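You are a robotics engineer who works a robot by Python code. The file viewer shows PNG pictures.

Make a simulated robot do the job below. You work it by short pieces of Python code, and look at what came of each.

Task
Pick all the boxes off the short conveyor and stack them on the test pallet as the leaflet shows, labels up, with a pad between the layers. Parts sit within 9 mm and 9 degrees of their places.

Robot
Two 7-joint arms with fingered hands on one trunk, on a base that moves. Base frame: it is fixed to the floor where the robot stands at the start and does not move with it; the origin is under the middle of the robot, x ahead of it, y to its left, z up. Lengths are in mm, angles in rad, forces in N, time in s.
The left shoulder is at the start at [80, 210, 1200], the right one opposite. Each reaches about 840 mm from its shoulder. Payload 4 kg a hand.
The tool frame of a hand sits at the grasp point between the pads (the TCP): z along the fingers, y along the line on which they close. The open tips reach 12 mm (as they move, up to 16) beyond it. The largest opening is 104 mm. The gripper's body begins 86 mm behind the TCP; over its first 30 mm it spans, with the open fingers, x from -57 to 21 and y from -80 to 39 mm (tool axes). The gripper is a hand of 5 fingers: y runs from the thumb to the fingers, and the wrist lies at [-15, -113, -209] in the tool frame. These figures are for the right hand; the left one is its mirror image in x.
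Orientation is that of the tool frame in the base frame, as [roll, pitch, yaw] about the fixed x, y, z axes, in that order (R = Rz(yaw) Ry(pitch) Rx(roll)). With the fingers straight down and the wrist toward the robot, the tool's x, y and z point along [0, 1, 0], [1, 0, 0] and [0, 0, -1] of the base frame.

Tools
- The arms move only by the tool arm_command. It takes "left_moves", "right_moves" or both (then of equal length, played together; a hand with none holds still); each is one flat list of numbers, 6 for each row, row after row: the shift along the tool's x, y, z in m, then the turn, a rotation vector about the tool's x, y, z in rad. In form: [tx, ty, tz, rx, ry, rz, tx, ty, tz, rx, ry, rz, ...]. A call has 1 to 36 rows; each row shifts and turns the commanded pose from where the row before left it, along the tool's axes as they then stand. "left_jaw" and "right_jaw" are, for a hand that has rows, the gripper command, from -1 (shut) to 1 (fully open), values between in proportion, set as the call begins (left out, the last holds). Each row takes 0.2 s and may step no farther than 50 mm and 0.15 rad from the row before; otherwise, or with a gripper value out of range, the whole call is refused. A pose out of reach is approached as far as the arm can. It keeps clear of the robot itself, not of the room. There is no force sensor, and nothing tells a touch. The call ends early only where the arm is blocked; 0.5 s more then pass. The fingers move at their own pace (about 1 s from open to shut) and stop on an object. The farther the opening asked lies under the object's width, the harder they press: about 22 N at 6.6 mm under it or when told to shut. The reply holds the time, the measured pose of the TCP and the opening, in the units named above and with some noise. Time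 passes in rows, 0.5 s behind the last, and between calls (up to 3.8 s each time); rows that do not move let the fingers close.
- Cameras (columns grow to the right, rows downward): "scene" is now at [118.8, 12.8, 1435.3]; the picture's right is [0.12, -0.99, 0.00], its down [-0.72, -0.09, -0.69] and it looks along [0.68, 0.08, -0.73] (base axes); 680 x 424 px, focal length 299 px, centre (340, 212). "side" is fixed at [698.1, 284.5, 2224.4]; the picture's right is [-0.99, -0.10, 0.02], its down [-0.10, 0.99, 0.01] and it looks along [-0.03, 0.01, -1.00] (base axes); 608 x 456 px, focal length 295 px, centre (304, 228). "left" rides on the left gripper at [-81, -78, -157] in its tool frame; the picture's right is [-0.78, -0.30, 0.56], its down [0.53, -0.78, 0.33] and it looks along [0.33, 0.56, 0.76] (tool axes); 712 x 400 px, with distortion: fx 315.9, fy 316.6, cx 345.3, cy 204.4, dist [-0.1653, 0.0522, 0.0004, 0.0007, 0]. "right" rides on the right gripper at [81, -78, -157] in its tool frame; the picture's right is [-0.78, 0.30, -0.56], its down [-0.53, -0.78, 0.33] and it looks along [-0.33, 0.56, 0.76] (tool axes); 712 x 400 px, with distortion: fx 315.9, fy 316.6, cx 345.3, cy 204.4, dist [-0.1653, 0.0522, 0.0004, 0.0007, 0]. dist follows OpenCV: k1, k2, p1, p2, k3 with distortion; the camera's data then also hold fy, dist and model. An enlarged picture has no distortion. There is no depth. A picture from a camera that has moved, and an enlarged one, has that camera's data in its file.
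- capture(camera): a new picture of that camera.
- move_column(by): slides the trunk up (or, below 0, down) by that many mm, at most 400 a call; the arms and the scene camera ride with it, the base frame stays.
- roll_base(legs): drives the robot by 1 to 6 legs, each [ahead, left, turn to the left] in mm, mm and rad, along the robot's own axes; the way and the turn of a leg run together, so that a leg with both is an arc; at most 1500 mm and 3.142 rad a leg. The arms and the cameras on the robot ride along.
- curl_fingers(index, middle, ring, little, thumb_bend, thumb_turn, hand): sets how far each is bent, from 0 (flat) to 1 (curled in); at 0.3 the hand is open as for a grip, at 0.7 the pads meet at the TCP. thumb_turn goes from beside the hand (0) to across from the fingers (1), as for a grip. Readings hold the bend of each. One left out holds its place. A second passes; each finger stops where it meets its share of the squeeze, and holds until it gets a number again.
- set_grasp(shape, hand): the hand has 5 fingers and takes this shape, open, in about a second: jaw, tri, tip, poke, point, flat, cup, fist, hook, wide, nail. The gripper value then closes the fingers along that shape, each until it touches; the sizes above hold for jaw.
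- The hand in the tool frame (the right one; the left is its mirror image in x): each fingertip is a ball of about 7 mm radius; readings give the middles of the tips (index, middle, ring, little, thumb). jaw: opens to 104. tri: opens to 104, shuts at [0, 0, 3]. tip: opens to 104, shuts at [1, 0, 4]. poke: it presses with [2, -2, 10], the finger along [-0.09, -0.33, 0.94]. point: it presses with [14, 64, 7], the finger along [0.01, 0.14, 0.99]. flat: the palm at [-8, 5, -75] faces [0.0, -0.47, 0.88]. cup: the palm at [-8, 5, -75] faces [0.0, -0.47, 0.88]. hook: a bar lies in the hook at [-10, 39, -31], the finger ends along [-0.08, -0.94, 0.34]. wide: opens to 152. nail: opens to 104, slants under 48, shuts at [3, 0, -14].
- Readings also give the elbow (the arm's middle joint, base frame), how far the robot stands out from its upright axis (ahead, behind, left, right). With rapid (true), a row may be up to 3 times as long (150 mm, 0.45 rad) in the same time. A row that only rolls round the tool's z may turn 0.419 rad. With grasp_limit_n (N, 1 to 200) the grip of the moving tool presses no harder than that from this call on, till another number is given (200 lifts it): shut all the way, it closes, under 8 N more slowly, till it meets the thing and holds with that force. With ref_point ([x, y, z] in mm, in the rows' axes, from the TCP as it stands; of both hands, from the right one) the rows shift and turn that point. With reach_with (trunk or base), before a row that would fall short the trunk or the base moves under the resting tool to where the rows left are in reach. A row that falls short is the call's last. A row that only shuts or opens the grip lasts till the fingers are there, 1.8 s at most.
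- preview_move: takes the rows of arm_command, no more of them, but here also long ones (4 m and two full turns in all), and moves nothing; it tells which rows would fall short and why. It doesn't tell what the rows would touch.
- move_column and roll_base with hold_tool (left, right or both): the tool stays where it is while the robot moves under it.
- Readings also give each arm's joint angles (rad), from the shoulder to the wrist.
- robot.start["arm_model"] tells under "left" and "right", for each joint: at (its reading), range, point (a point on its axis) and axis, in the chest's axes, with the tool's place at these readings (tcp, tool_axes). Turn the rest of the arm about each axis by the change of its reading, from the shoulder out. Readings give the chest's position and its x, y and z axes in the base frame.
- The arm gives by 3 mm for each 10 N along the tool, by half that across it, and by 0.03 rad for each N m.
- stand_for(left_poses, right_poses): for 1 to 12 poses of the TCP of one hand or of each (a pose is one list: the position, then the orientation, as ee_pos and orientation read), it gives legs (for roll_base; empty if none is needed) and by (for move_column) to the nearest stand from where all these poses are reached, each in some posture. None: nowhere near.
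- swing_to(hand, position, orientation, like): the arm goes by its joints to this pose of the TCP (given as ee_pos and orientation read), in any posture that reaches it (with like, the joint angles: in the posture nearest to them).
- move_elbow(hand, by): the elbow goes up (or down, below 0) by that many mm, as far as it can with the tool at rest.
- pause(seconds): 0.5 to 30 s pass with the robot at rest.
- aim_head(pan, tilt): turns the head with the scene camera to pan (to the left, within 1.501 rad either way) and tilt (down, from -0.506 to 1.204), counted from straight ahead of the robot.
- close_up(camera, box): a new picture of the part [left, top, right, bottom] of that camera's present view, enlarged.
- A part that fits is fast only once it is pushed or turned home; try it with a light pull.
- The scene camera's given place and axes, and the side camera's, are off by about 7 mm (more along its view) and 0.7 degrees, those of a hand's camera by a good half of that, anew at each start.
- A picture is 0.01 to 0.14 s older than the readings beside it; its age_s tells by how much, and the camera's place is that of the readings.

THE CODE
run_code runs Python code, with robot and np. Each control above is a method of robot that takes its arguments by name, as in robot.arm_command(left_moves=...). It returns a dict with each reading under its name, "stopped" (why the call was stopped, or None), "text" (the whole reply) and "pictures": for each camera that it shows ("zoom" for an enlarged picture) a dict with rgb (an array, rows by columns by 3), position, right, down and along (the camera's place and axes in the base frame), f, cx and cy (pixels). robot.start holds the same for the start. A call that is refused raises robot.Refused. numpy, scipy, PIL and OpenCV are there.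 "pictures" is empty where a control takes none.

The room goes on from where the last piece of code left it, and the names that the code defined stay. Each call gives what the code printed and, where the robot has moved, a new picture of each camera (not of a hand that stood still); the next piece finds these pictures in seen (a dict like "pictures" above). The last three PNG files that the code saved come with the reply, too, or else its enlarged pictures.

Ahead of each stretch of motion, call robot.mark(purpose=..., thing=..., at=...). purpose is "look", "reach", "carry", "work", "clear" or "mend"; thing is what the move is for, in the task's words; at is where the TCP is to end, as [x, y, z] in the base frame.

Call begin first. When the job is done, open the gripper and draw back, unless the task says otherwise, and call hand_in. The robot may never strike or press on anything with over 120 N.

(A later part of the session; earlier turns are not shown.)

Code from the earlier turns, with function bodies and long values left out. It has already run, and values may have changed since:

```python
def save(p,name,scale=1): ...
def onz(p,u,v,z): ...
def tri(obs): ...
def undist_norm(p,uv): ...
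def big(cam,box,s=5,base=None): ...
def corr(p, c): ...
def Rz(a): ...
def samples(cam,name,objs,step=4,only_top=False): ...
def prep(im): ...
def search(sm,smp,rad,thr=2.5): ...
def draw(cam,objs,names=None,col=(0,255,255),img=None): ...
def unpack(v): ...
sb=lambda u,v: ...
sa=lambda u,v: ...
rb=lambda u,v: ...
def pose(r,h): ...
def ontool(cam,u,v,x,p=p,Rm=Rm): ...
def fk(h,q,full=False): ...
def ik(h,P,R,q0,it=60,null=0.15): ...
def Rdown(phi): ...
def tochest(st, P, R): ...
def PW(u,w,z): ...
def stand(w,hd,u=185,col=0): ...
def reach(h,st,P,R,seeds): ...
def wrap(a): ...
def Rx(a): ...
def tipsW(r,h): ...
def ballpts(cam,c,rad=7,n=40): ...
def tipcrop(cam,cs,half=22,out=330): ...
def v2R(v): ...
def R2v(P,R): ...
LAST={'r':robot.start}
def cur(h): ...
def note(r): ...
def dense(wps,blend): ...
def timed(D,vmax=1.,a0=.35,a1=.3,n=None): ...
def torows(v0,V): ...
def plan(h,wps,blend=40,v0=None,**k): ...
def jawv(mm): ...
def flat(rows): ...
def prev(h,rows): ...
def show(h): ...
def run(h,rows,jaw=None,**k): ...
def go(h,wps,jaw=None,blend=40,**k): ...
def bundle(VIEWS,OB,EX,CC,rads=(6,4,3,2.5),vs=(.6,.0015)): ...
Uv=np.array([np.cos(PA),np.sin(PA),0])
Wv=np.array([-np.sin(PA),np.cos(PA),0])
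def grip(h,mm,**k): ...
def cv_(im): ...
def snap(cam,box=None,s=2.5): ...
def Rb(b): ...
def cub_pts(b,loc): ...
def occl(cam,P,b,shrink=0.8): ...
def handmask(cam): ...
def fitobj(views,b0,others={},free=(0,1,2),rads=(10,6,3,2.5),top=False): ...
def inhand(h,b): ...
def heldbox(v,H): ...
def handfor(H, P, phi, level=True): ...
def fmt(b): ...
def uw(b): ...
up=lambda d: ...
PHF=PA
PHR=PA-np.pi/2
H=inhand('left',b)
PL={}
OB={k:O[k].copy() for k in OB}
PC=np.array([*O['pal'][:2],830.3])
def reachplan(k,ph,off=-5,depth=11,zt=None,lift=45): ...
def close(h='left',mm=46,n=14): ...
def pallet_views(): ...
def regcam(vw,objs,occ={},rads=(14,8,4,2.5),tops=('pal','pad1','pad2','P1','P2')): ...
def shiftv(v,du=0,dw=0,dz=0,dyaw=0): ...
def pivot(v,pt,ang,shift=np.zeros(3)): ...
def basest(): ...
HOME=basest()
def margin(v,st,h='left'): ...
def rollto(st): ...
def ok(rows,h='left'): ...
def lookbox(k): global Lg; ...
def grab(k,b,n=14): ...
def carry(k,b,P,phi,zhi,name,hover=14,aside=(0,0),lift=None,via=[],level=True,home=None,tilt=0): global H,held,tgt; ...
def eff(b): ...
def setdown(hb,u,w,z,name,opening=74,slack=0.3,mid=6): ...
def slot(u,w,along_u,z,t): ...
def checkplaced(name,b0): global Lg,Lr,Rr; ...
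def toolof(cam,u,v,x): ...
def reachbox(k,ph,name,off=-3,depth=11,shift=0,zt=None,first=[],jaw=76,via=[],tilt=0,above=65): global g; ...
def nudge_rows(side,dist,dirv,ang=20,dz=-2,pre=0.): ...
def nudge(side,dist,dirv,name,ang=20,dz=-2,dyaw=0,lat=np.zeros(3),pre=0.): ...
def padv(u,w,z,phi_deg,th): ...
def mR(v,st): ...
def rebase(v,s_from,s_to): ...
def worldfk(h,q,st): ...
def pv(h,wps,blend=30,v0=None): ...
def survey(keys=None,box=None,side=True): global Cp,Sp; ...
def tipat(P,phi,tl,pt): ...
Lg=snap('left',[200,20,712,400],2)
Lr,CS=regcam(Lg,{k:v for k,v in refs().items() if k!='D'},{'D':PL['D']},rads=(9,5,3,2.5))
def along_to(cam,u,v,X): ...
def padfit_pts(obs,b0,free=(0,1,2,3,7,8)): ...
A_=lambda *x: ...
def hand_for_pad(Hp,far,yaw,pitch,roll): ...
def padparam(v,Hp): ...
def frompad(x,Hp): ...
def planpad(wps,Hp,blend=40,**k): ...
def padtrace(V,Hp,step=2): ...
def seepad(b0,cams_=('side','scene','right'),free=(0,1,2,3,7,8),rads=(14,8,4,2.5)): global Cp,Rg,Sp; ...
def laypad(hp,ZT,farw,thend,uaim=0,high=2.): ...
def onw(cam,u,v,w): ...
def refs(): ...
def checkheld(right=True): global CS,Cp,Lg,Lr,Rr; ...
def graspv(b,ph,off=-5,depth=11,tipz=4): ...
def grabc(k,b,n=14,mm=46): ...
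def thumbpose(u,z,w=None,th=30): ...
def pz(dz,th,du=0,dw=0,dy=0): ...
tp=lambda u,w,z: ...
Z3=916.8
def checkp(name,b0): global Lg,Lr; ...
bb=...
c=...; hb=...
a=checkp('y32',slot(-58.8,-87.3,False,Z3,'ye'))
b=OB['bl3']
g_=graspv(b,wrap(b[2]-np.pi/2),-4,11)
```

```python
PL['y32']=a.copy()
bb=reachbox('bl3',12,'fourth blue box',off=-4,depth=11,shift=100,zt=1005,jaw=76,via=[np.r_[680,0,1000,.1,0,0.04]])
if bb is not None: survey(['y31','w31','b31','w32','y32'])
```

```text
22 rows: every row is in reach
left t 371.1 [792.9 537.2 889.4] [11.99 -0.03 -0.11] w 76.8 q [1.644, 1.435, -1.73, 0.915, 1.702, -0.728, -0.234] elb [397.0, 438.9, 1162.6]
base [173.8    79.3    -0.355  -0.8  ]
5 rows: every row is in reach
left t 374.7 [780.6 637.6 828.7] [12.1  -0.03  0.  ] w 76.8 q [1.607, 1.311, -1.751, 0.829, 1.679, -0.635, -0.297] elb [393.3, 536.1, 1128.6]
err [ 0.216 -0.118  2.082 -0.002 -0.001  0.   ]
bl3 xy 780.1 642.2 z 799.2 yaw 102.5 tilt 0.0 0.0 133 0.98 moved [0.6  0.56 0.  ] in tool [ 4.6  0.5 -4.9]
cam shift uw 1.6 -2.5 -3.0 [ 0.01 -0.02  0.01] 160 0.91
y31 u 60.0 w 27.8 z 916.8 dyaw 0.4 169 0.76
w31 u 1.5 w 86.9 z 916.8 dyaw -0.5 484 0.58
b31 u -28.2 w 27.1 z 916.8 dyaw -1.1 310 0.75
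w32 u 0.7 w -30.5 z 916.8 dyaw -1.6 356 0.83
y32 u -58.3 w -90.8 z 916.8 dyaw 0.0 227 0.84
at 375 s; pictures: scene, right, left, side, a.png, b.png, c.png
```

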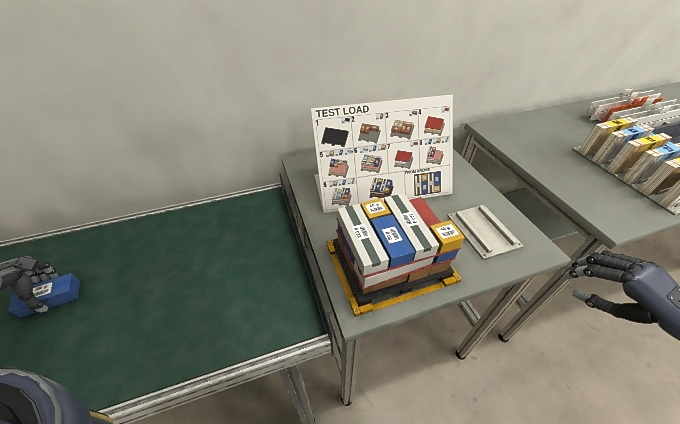

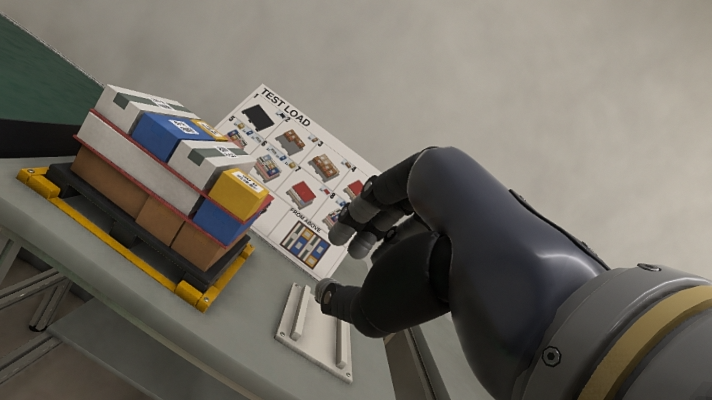

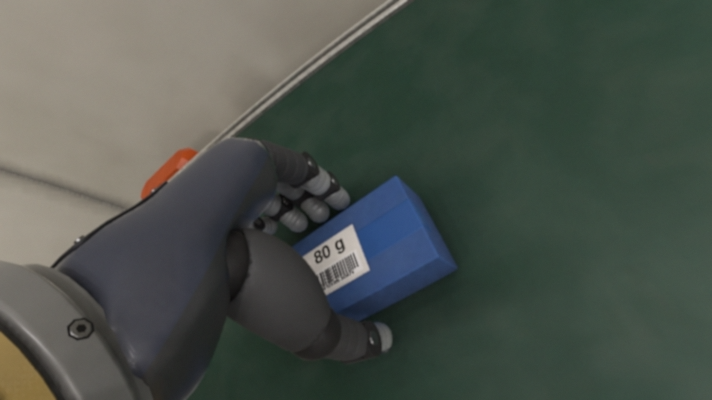

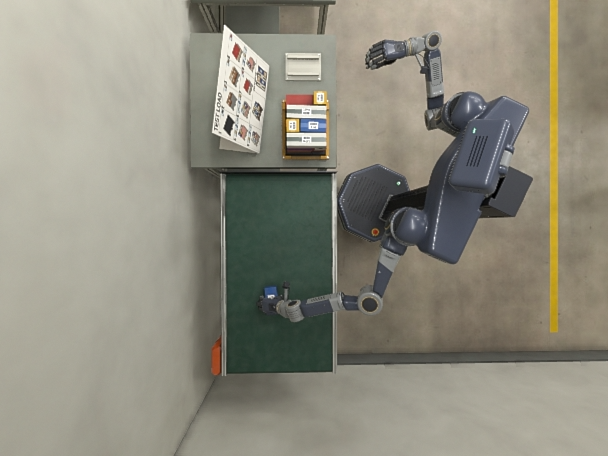

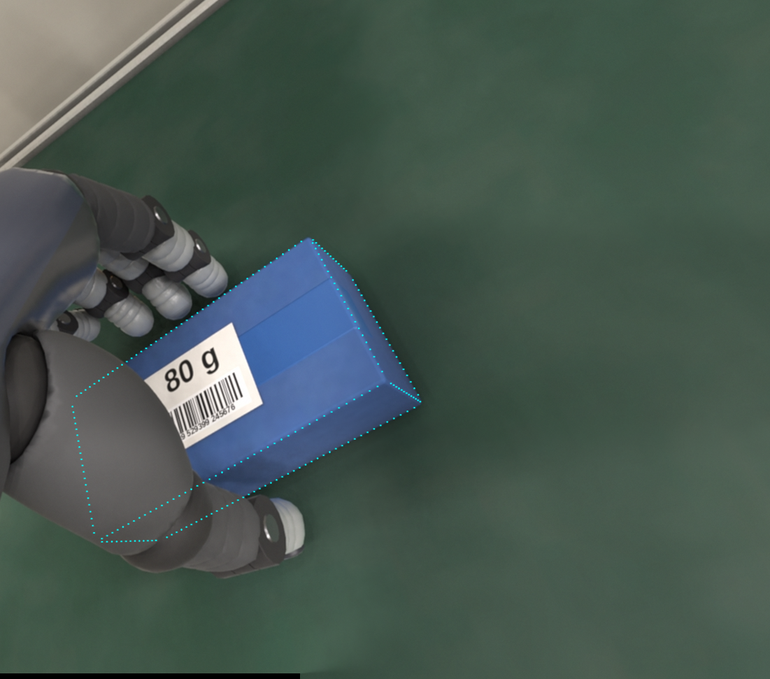

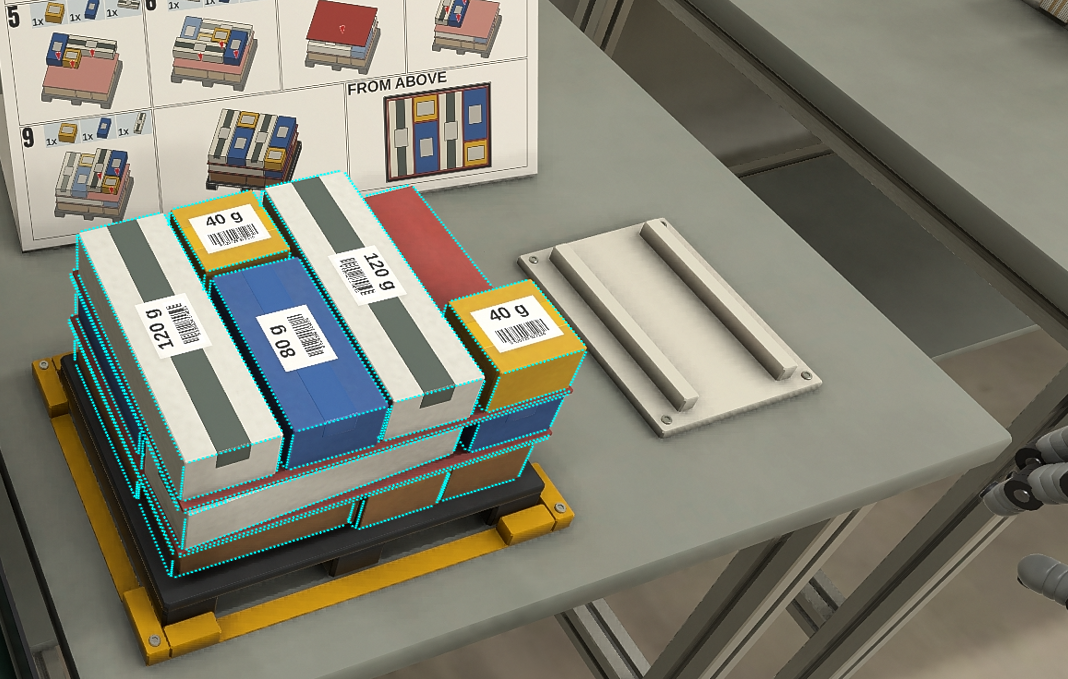

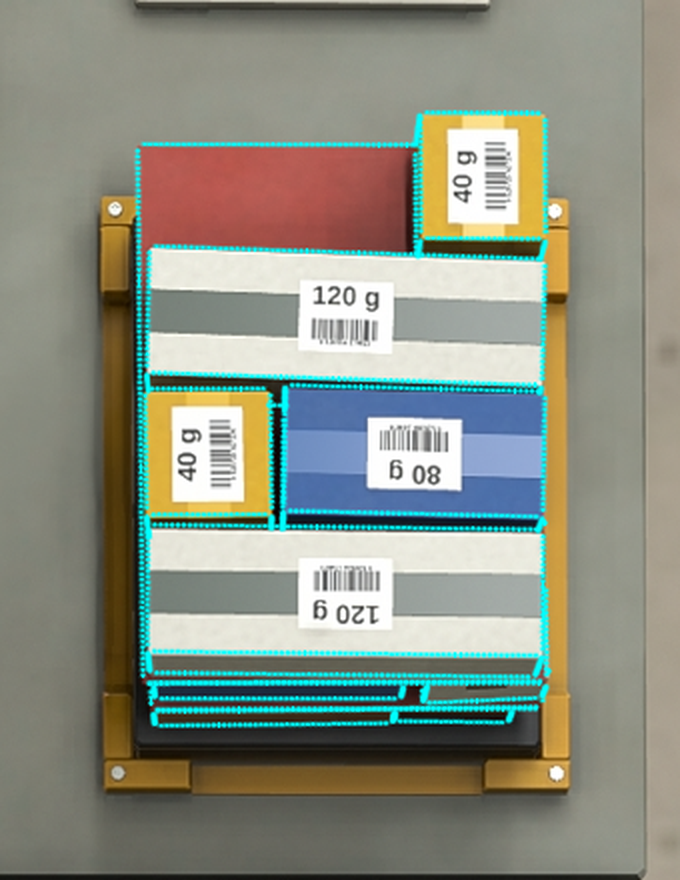

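```python
PL['y31'][:2]=PW(60.2,28.7,0)[:2]; PL['w31'][:2]=PW(1.3,88,0)[:2]; PL['b31'][:2]=PW(-28.3,28,0)[:2]; PL['w32'][:2]=PW(.5,-30,0)[:2]; PL['y32'][:2]=PW(-58.3,-90.2,0)[:2]
b=grabc('bl3',bb[0],n=15); print(LAST['r']['left_grip_width'])
t_=np.r_[PW(26,-110,Z3+28),PHR-np.radians(2),0,0]; t2=pivot(t_,np.array([0,36,3.]),20,Wv*23)
for s in (0,-40,-80,-120):
    st=HOME+np.r_[s*Wv[:2],0,0]; print(s,st[:2].round(),[round(margin(v,st),2) for v in (t_,t_+up(60),t2,t2+up(50))])
```

```text
centre by 0.5
left t 376.2 [781.  637.3 828.3] [12.1  -0.03  0.  ] w 46.6 q [1.606, 1.311, -1.749, 0.829, 1.681, -0.634, -0.297] elb [393.3, 536.1, 1128.6]
[[-5.8, 31.1, 4.0], [10.5, 28.6, 4.3], [26.7, 29.6, -0.6], [42.1, 28.0, -11.5], [-0.9, -32.9, 3.2]]
bl3 xy 779.6 641.6 z 799.2 yaw 105.0 tilt 0.0 0.0 134 0.76 moved [-0.49 -0.63  0.04] in tool [ 4.4 -0.4 -5.3]
46.6
0 [186. -18.] [np.float64(0.78), np.float64(0.7), np.float64(0.55), np.float64(0.48)]
-40 [190. -57.] [np.float64(0.74), np.float64(0.67), np.float64(0.53), np.float64(0.47)]
-80 [194. -97.] [np.float64(0.72), np.float64(0.66), np.float64(0.53), np.float64(0.48)]
-120 [ 198. -137.] [np.float64(0.69), np.float64(0.65), np.float64(0.54), np.float64(0.49)]
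at 376 s; pictures: scene, left, side, a.png
```

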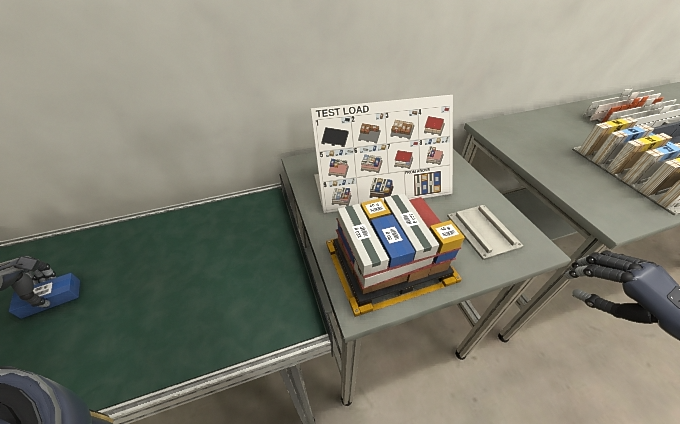

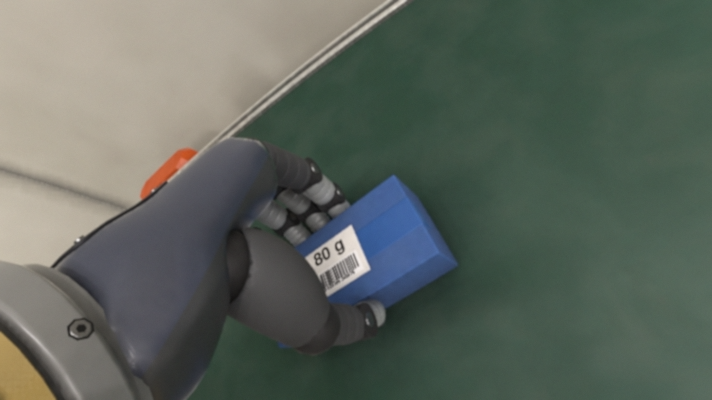

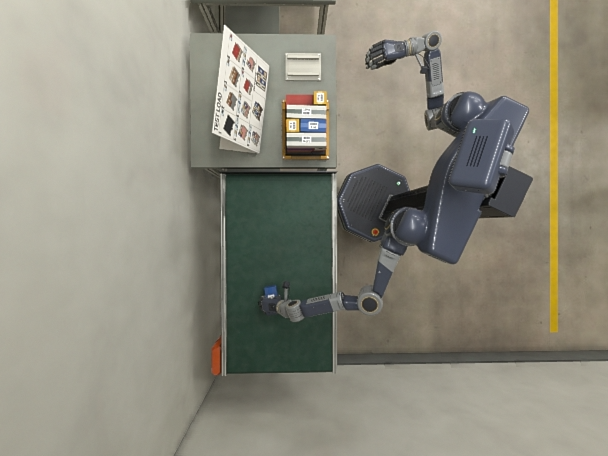

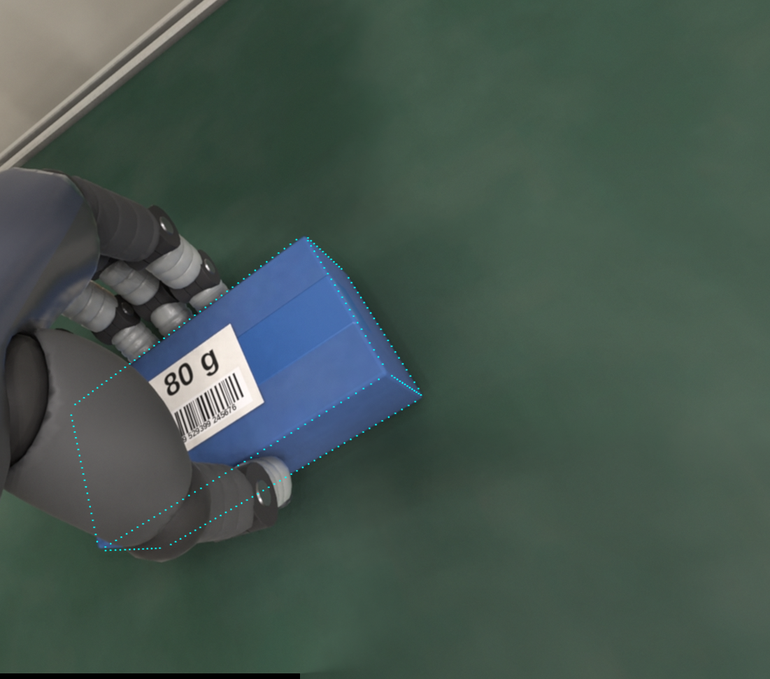

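```python
if carry('bl3',b,PW(30.5,-110.5,Z3+1.5),PHR,1008,'fourth blue box',hover=18,aside=(3,-2),via=[np.r_[750,160,1010,-.95,0,0]]):
    hb=checkheld(right=False)
    bq,n,f=fitobj([Lr],hb,others=PL,free=(0,1,2,3,7,8),rads=(14,8,4,2.5)); print('wide',uw(bq),n,f)
    T=tipsW(LAST['r'],'left'); print(np.c_[(T-PC)@Uv,(T-PC)@Wv,T[:,2]].round(1))
```

```text
23 rows: every row is in reach
left t 382.1 [ 726.9 -192.2 1007.1] [-87.14   0.32  -0.11] w 47.7 q [0.11, 1.602, -1.546, 0.871, 1.862, -1.025, -0.483] elb [615.9, 202.1, 1206.4]
base [185.5  -12.5   -0.35  -2.5 ]
4 rows: every row is in reach
left t 385.1 [ 739.  -282.8  962.9] [-87.02  -0.21   0.11] w 47.7 q [0.124, 1.513, -1.557, 0.888, 1.812, -0.955, -0.504] elb [629.9, 108.9, 1180.3]
err [ 2.846  0.645 -2.453  0.002 -0.003  0.002] [[-5.8, 31.1, 4.0], [10.5, 28.6, 4.3], [26.7, 29.6, -0.6], [42.2, 27.2, -11.6], [0.2, -34.1, 3.0]]
pred  u 36.5 w -112.2 z 933.9 dyaw 0.1 tilt -0.2 -0.1
cam shift uw -1.6 6.1 -2.7 [-1.75 -0.65  0.81] 138 0.67
hand  u 41.2 w -107.8 z 923.7 dyaw 0.9 tilt 1.1 -7.9 97 0.71
wide u 41.6 w -108.2 z 923.8 dyaw 0.4 tilt -1.3 -8.8 107 0.68
[[  24.6 -143.1  959. ]
 [  41.  -141.4  958.7]
 [  57.2 -143.2  963.7]
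 [  72.7 -141.5  974.7]
 [  33.8  -78.3  959.8]]
at 385 s; pictures: scene, right, left, side, a.png
```

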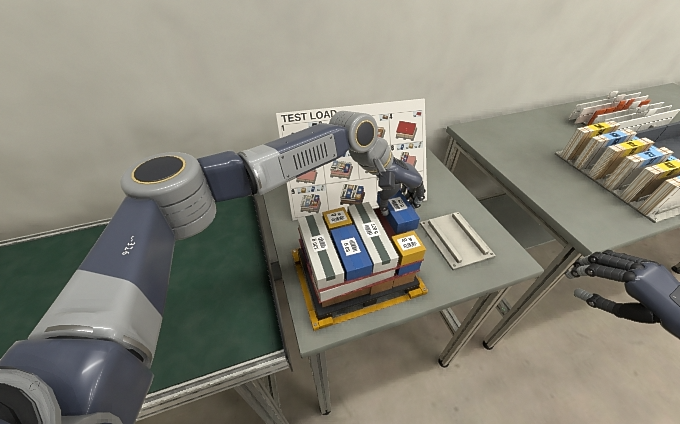

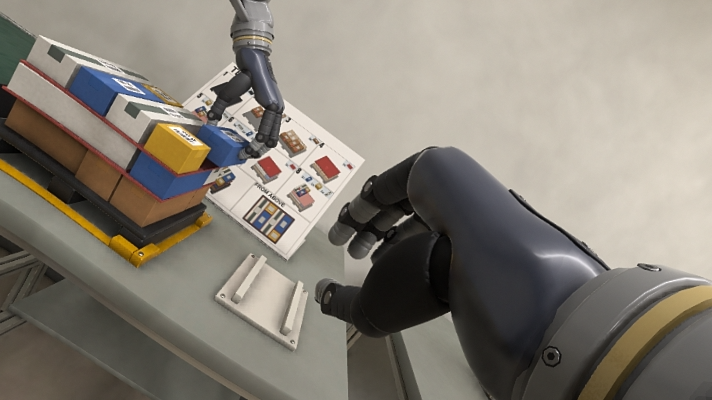

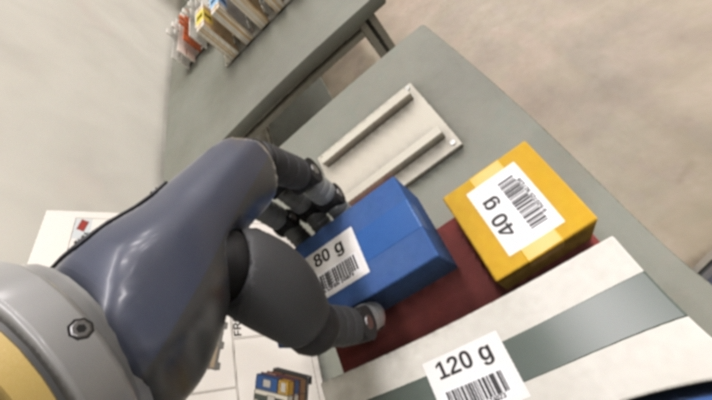

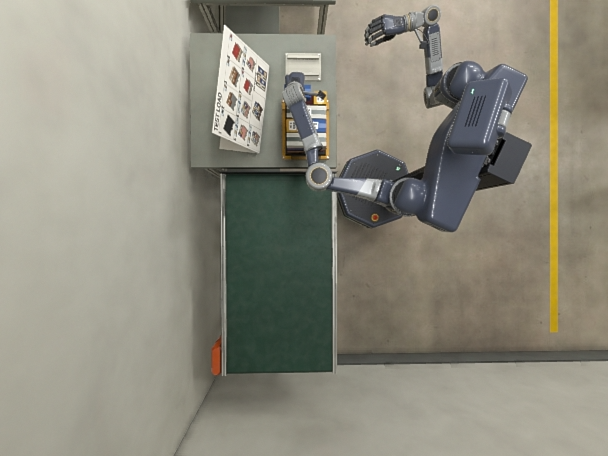

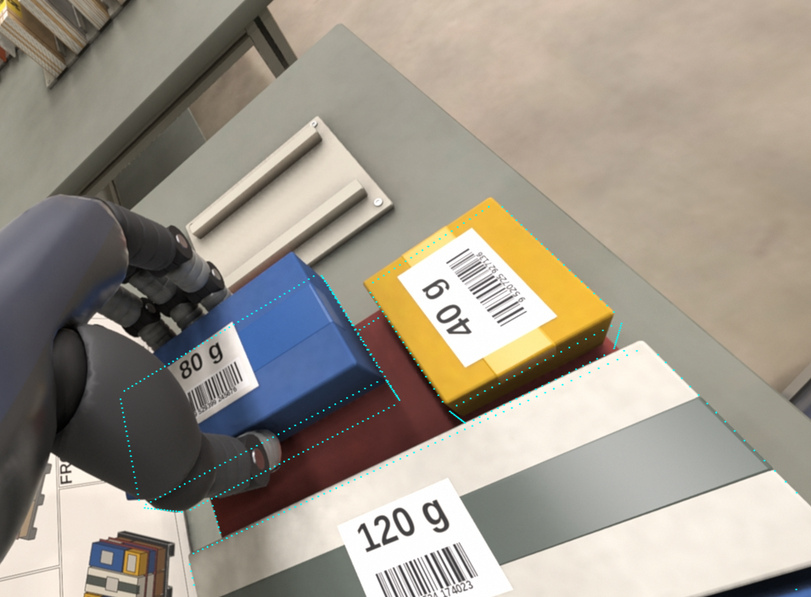

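```python
b0=heldbox(cur('left'),H)
braw,n,f=fitobj([Lg],b0,others=PL,free=(0,1,2,3,7,8),rads=(12,8,4,2.5)); print('raw',uw(braw),n,f)
top={k:PL[k] for k in ('y32','w32','b31','P2')}
L2r,cs=regcam(Lg,top,{'h':braw},rads=(30,20,12,8,4,2.5))
b1=braw.copy(); b1[[0,1,3]]+=cs[:3]
bq,n,f=fitobj([L2r],b1,others=PL,free=(0,1,2,3,7,8),rads=(14,8,4,2.5)); print('reg',uw(bq),n,f)
Cp,_=regcam(cv_(big('scene',[280,180,440,340],4)),refs(),{'h':bq},rads=(6,3,2.5))
bs,n,f=fitobj([L2r,Cp],bq,others=PL,free=(0,1,2,3,7,8),rads=(8,4,2.5)); print('with scene',uw(bs),n,f)
save(draw(L2r,{**refs(),'h':bq}),'a.png'); save(draw(Cp,{**refs(),'h':bs}),'b.png',1.3)
```

```text
raw u 38.2 w -112.8 z 937.0 dyaw 2.0 tilt 0.6 -3.5 133 0.59
cam shift uw -0.6 3.1 -1.3 [ 0.   -0.31  0.2 ] 204 0.84
reg u 39.1 w -109.4 z 937.6 dyaw 2.4 tilt 0.4 -6.0 127 0.54
cam shift uw 0.3 1.0 -1.5 [-0.15 -0.04  0.02] 1586 0.84
with scene u 38.8 w -111.2 z 933.7 dyaw -0.3 tilt 0.4 0.1 320 0.81
at 385 s; pictures: a.png, b.png
```

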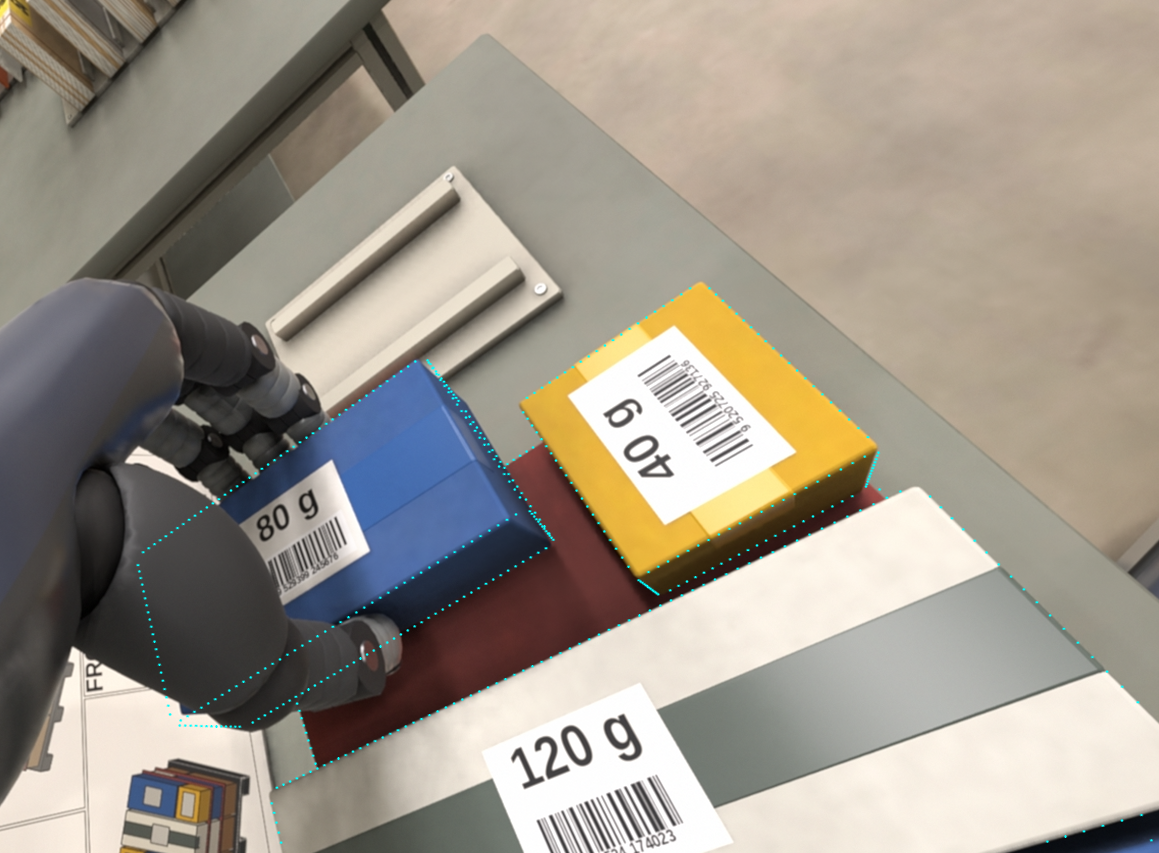

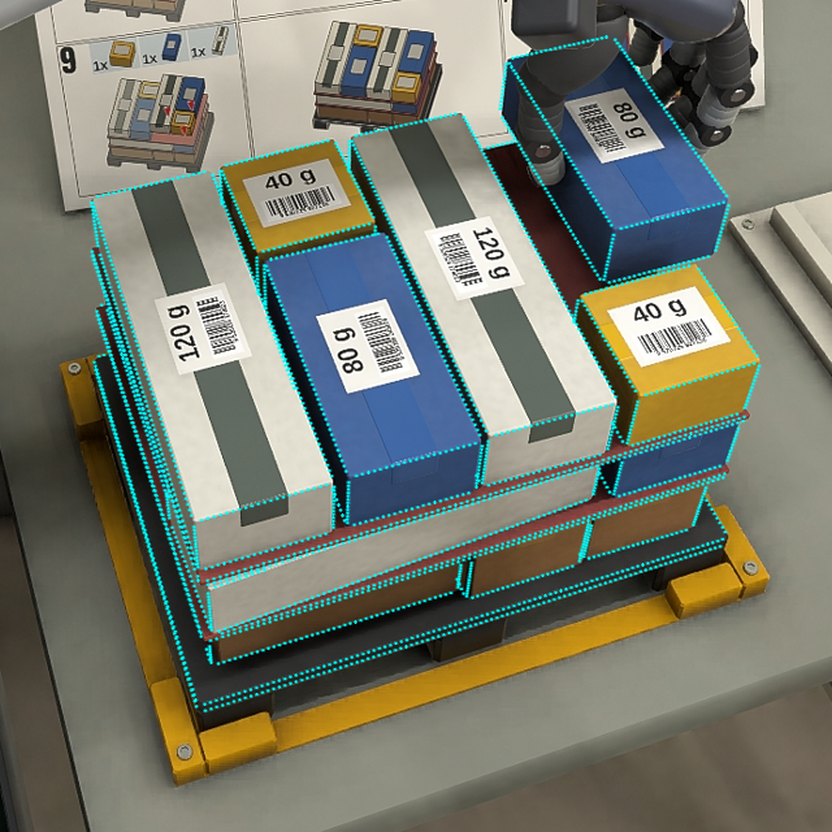

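```python
hb=bs
setdown(hb,30,-109.3,Z3,'fourth blue box',opening=57,slack=0.)
def check2(name,b0):
    global Lg,L2r,Cp
    Lg=snap('left',[200,20,712,400],2); top={k:PL[k] for k in ('y32','w32','b31','P2')}
    L2r,cs=regcam(Lg,top,{'h':b0},rads=(30,20,12,8,4,2.5))
    Cp,_=regcam(cv_(big('scene',[280,180,440,340],4)),refs(),{'h':b0},rads=(6,3,2.5))
    a,n,f=fitobj([L2r,Cp],b0,others=PL,rads=(12,8,4,2.5)); print('both ',uw(a[:7]),n,f)
    save(draw(L2r,{**refs(),name:a}),'a.png',.7); save(draw(Cp,{**refs(),name:a}),'b.png',1.2)
    T=tipsW(LAST['r'],'left')+cs[:3]; print(np.c_[(T-PC)@Uv,(T-PC)@Wv,T[:,2]].round(1)); return a[:7]
a=check2('b32',slot(30,-109.3,True,Z3,'bl'))
```

```text
move -8.9 2.0 -16.9 0
left t 386.1 [ 729.6 -283.1  947.6] [-87.02  -0.09   0.11] w 47.6 q [0.136, 1.494, -1.593, 0.932, 1.803, -0.909, -0.478] elb [631.5, 112.8, 1177.6]
err [-0.341 -1.4    1.646  0.     0.002 -0.   ]
left t 387.3 [ 729.6 -283.2  948. ] [-87.14  -0.09   0.11] w 57.7 q [0.136, 1.496, -1.593, 0.932, 1.805, -0.911, -0.48] elb [631.5, 112.8, 1177.6]
[[-6.5, 35.3, 3.2], [10.7, 35.1, 3.8], [28.7, 36.5, 0.1], [42.3, 38.1, -11.7], [0.0, -36.7, 2.7]] [0.48, 0.48, 0.48, 0.48, 0.48, 1.0]
cam shift uw 1.1 2.9 -0.2 [0.14 0.01 0.14] 191 0.82
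cam shift uw 0.5 0.9 -1.5 [-0.14 -0.03  0.01] 1582 0.84
both  u 29.2 w -109.1 z 916.8 dyaw -0.5 283 0.8
[[  15.4 -143.9  944.7]
 [  32.5 -144.5  944.1]
 [  50.4 -146.8  947.8]
 [  63.9 -149.1  959.7]
 [  25.5  -72.3  945.1]]
at 387 s; pictures: scene, left, side, a.png, b.png
```

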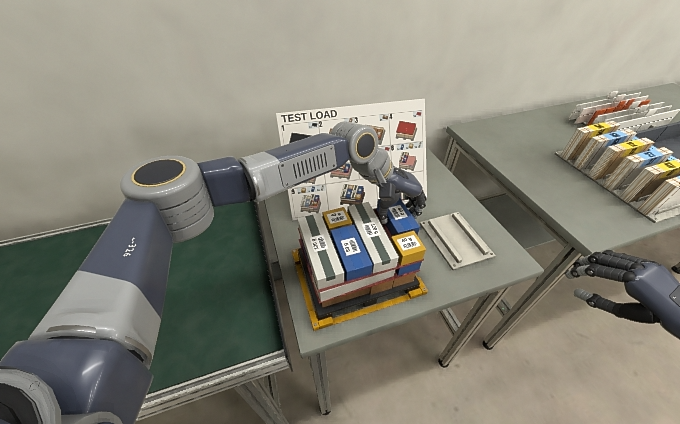

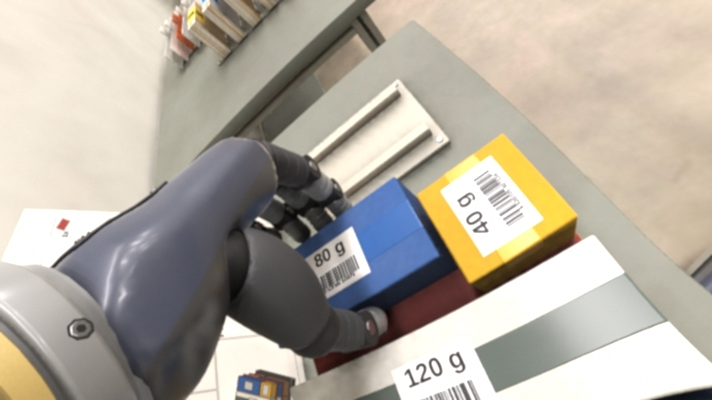

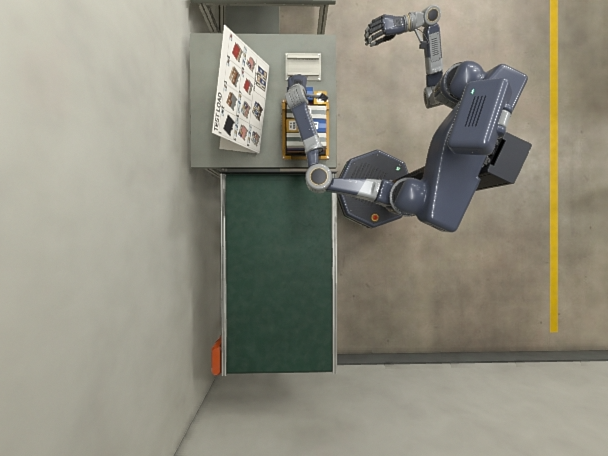

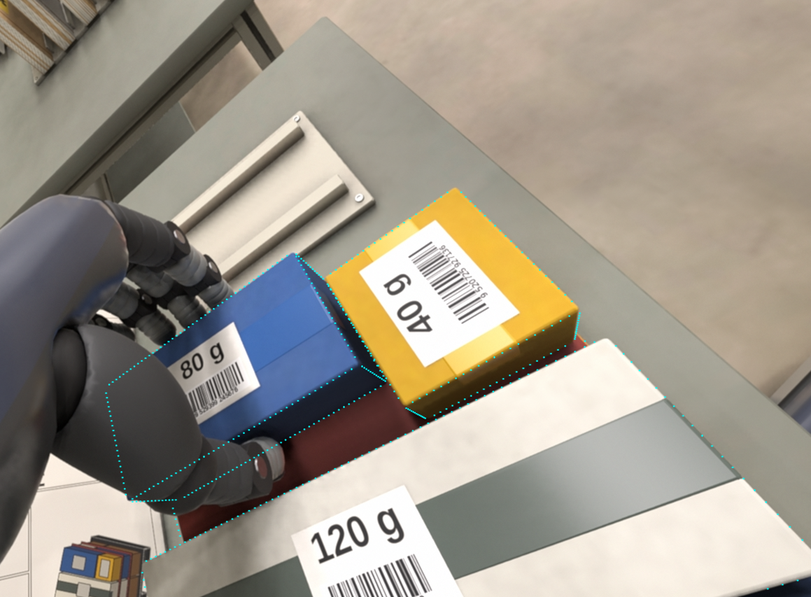

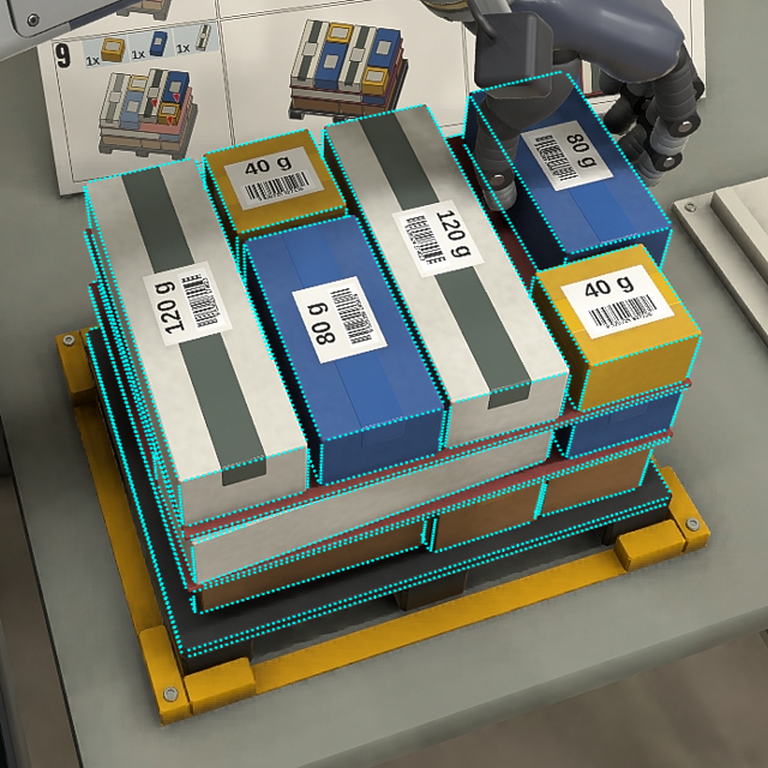

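```python
if nudge('fingers',24.8,Wv,'fourth blue box',ang=20,dz=-3,dyaw=.8,pre=.6):
    a=check2('b32',slot(29.2,-88,True,Z3,'bl'))
```

```text
8 rows: every row is in reach
left t 389.3 [ 727.3 -261.2  955.1] [-86.27  19.97   0.18] w 56.7 q [-0.079, 1.593, -1.676, 0.663, 1.791, -1.25, -0.447] elb [612.0, 52.9, 1212.9]
[ 0.07   0.262 -1.949  0.     0.001  0.001]
cam shift uw 1.4 2.1 0.2 [-0.13 -0.05  0.15] 311 0.79
cam shift uw 0.6 0.9 -1.6 [-0.13 -0.03  0.01] 1580 0.83
both  u 31.0 w -87.2 z 916.8 dyaw -2.4 214 0.86
[[  16.3 -119.4  940.2]
 [  34.3 -120.7  939.6]
 [  51.4 -122.9  942.8]
 [  64.7 -129.   953.4]
 [  25.   -53.1  964.7]]
at 390 s; pictures: scene, left, side, a.png, b.png
```

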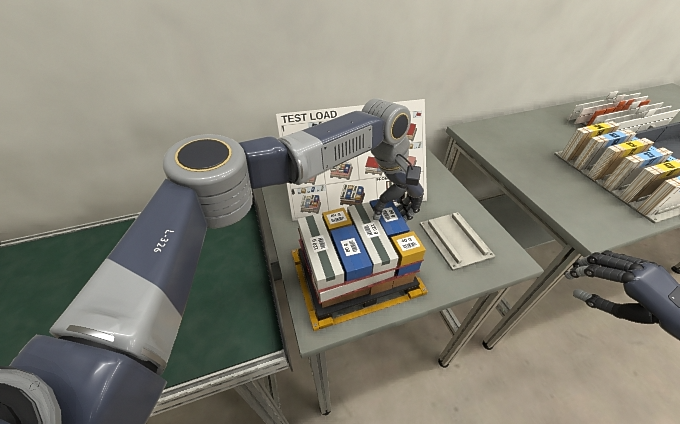

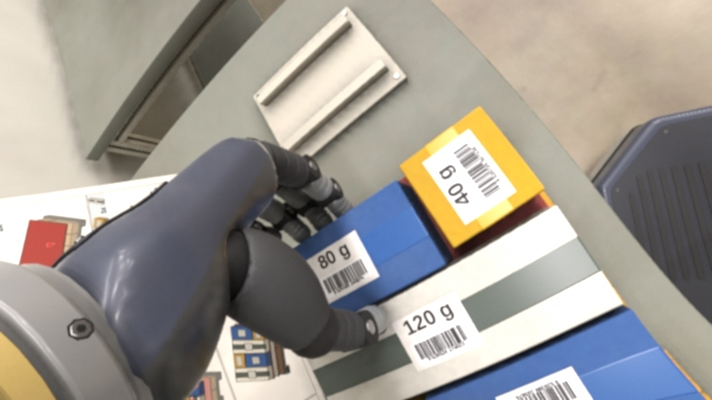

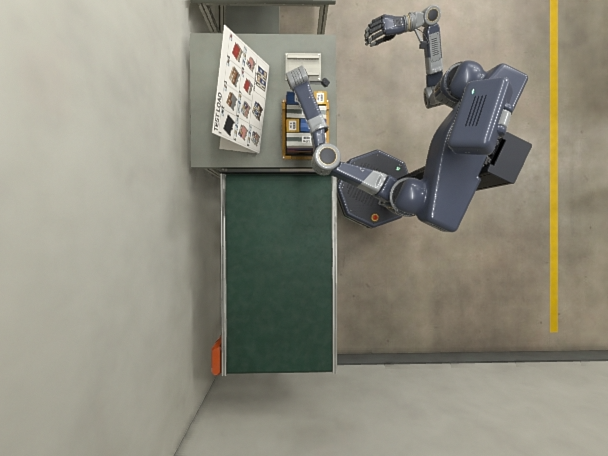

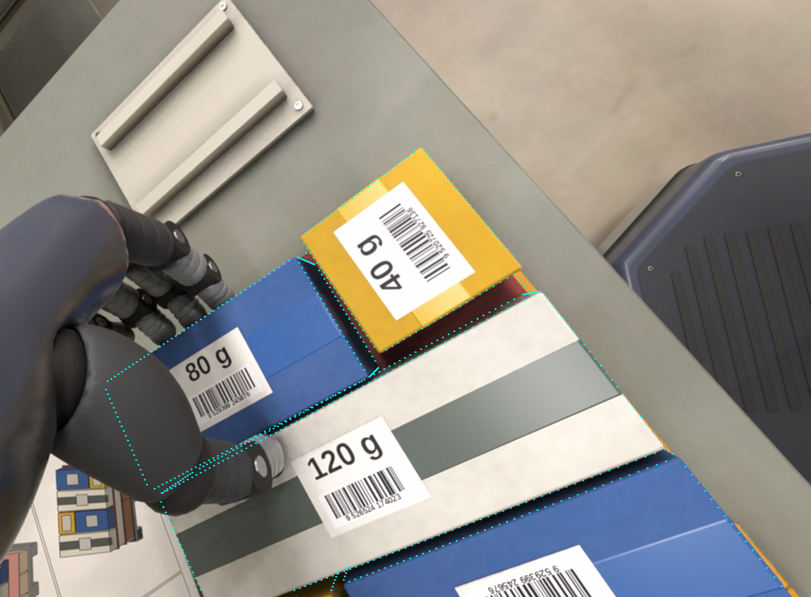

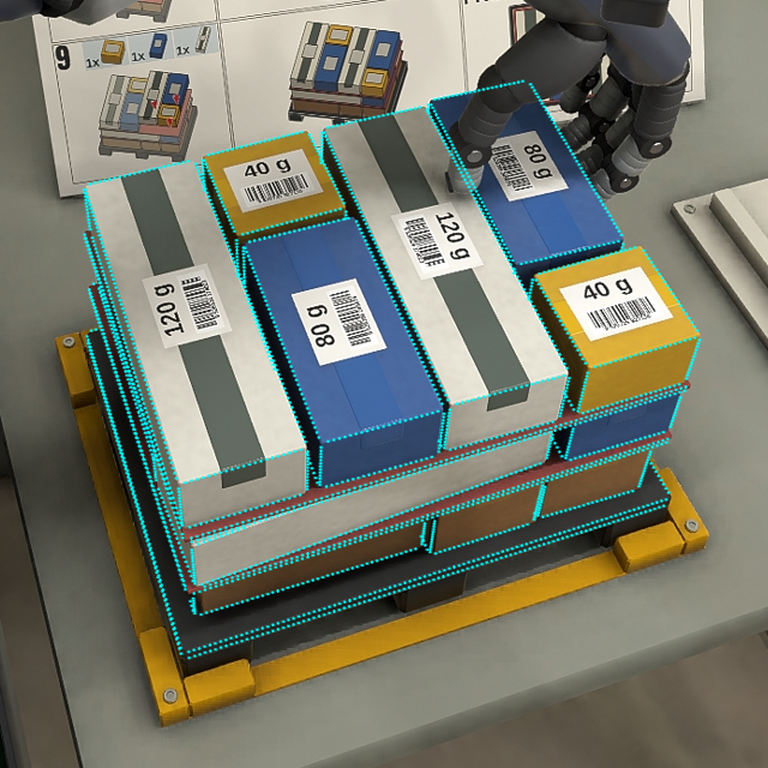

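```python
PL['b32']=a.copy(); c=cur('left'); a_=shiftv(c,-3,-2,68); a_[4]=np.radians(14)
rest=np.r_[600,220,1030,-.6,0,0]
V,rows=plan('left',[shiftv(c,0,-6,8),a_,rest],blend=[8,30])
if ok(rows):
    robot.mark(purpose='clear',thing='finished stack',at=list(map(float,rest[:3])))
    r=note(robot.arm_command(left_moves=flat(rows),right_moves=[0.]*(6*len(rows)),left_jaw=1,right_jaw=1)); show('left'); show('right')
    survey(['y31','w31','b31','w32','y32','b32'])
```

```text
15 rows: every row is in reach
left t 393.6 [ 597.4  220.3 1030.4] [-34.42  -0.03  -0.23] w 96.6 q [1.864, 1.011, -0.979, 2.22, 1.473, -1.703, -0.108] elb [328.4, 403.3, 1027.1]
right t 393.6 [ 465.4 -493.9 1004. ] [ 18.29 -45.35   0.24] w 101.5 q [1.595, 0.468, -0.717, 1.681, 1.733, -1.52, -1.105] elb [133.5, -345.7, 923.2]
cam shift uw 0.6 -1.4 -2.3 [-0.03 -0.02  0.11] 160 0.96
y31 u 59.9 w 28.6 z 916.8 dyaw 0.5 178 0.92
w31 u 1.1 w 87.8 z 916.8 dyaw -0.4 481 0.83
b31 u -28.5 w 28.0 z 916.8 dyaw -1.0 325 0.95
w32 u 0.5 w -30.1 z 916.8 dyaw -1.6 361 0.95
y32 u -58.4 w -90.3 z 916.8 dyaw 0.1 230 0.87
b32 u 30.7 w -87.0 z 916.8 dyaw -2.8 237 0.74
at 401 s; pictures: scene, right, left, side, b.png, c.png
```

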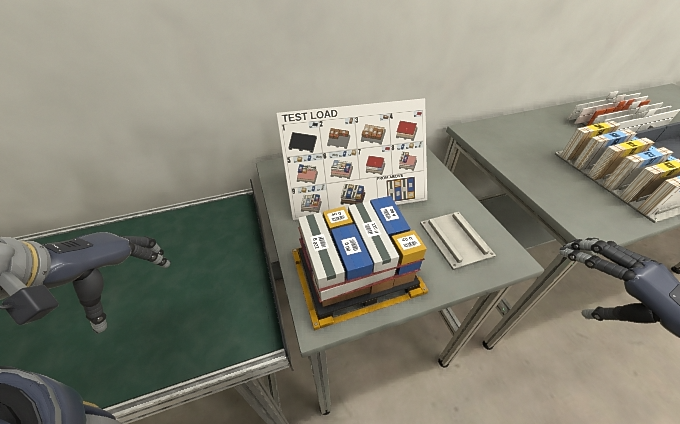

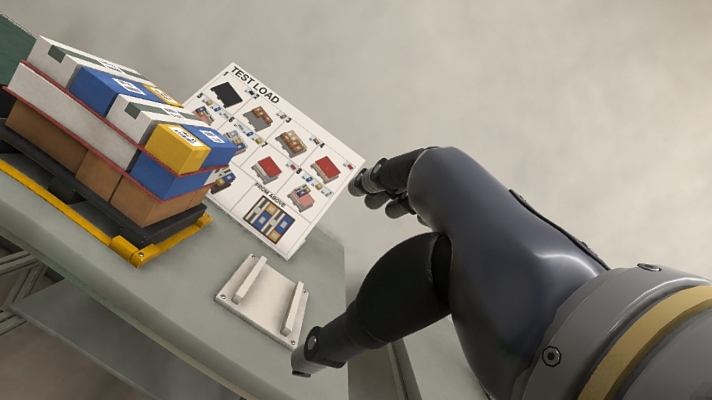

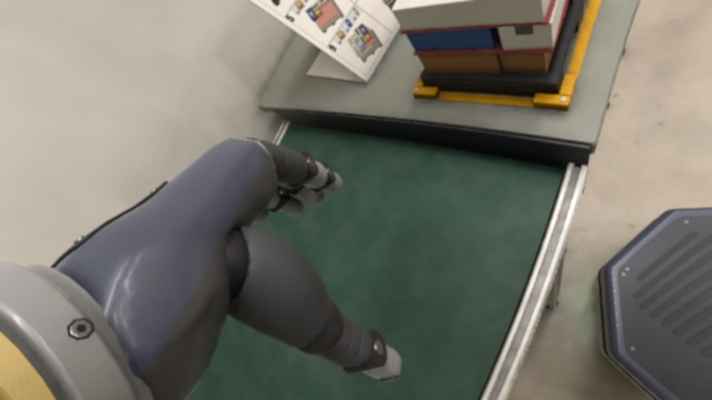

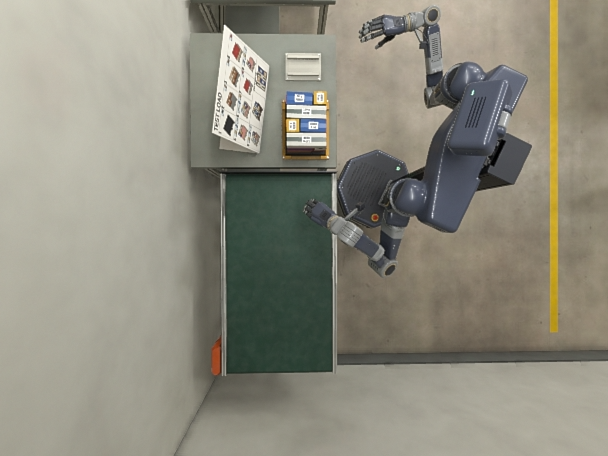

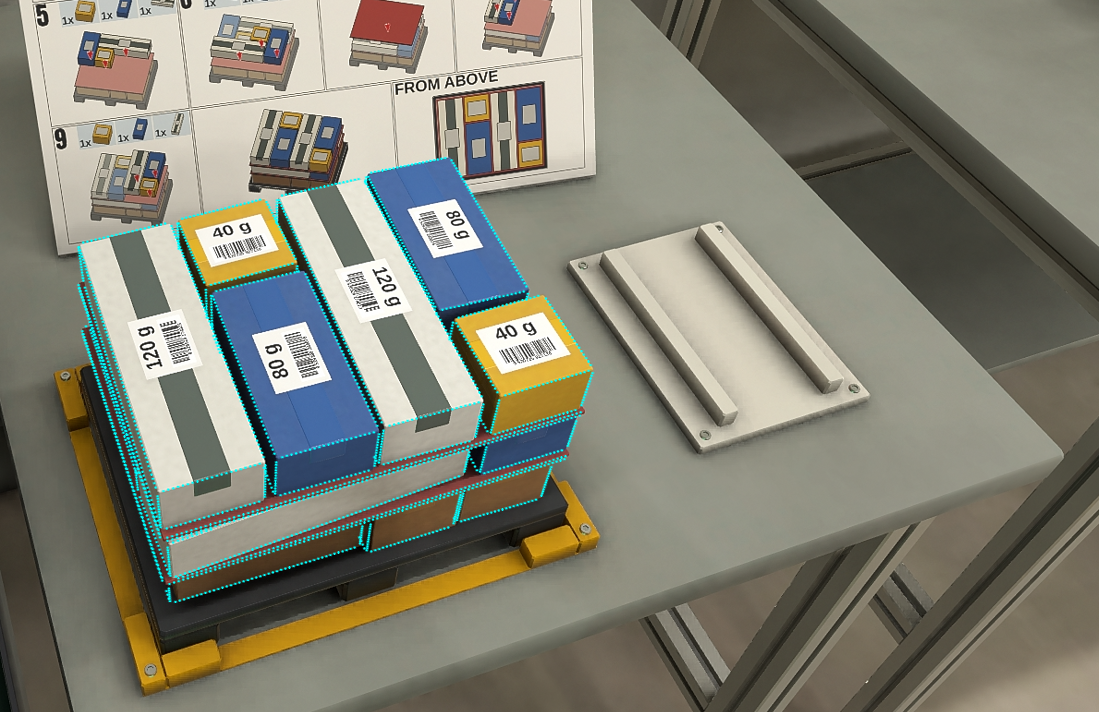

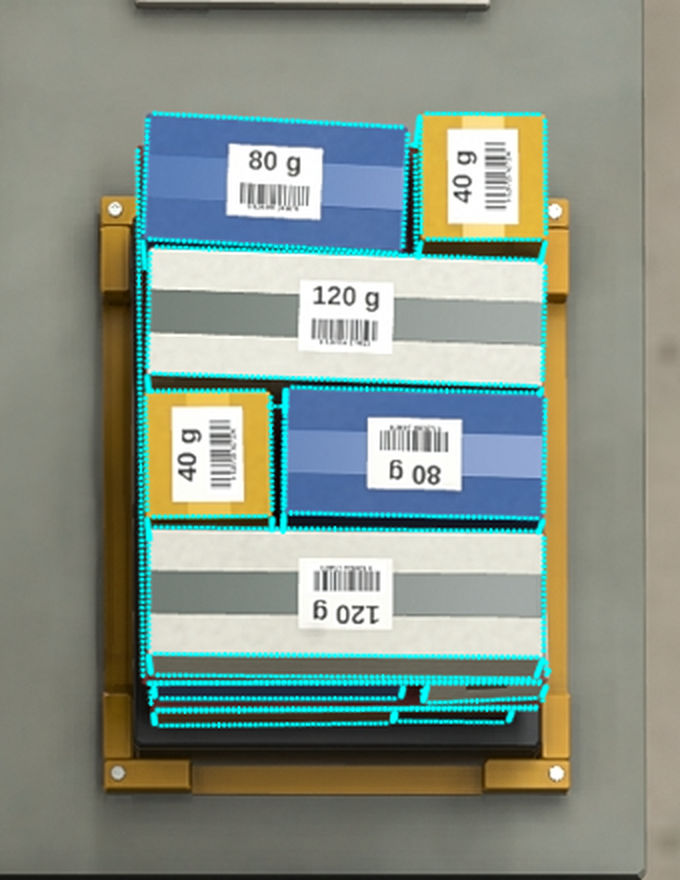

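```python
Rg=cv_(big('right',[0,15,260,275],4)); Lq=cv_(big('left',[370,0,640,140],4)); save(Rg,'a.png',.8); save(Lq,'b.png',.8)
Lf=big('scene',[270,92,435,225],6); save(Lf,'c.png')
Cp,_=regcam(cv_(big('scene',[280,180,440,340],5)),refs(),rads=(6,3,2.5))
for k in ['D','E','F','w22','b22']:
    a,n,f=fitobj([Cp],PL[k],others={j:PL[j] for j in PL if j!=k},rads=(6,4,2.5)); print(k,uw(a[:7]),n,f,'| earlier',uw(PL[k]))
print(OB)
```

```text
cam shift uw 0.5 -1.1 -1.2 [0.01 0.01 0.07] 1682 0.81
D u -52.9 w 53.6 z 830.3 dyaw -0.4 49 0.98 | earlier u -52.7 w 57.3 z 830.3 dyaw -0.5
E u -29.5 w -28.6 z 830.3 dyaw 0.3 46 0.96 | earlier u -29.6 w -27.2 z 830.3 dyaw -0.1
F u -28.8 w -85.1 z 830.3 dyaw -1.6 42 0.98 | earlier u -29.0 w -85.0 z 830.3 dyaw -1.4
w22 u -59.4 w 30.3 z 878.6 dyaw 2.8 112 0.91 | earlier u -59.0 w 30.6 z 878.6 dyaw 2.7
b22 u -29.8 w -89.6 z 878.6 dyaw 0.1 45 0.96 | earlier u -29.3 w -90.9 z 878.6 dyaw -0.5
{}
at 422 s; pictures: a.png, b.png, c.png
```

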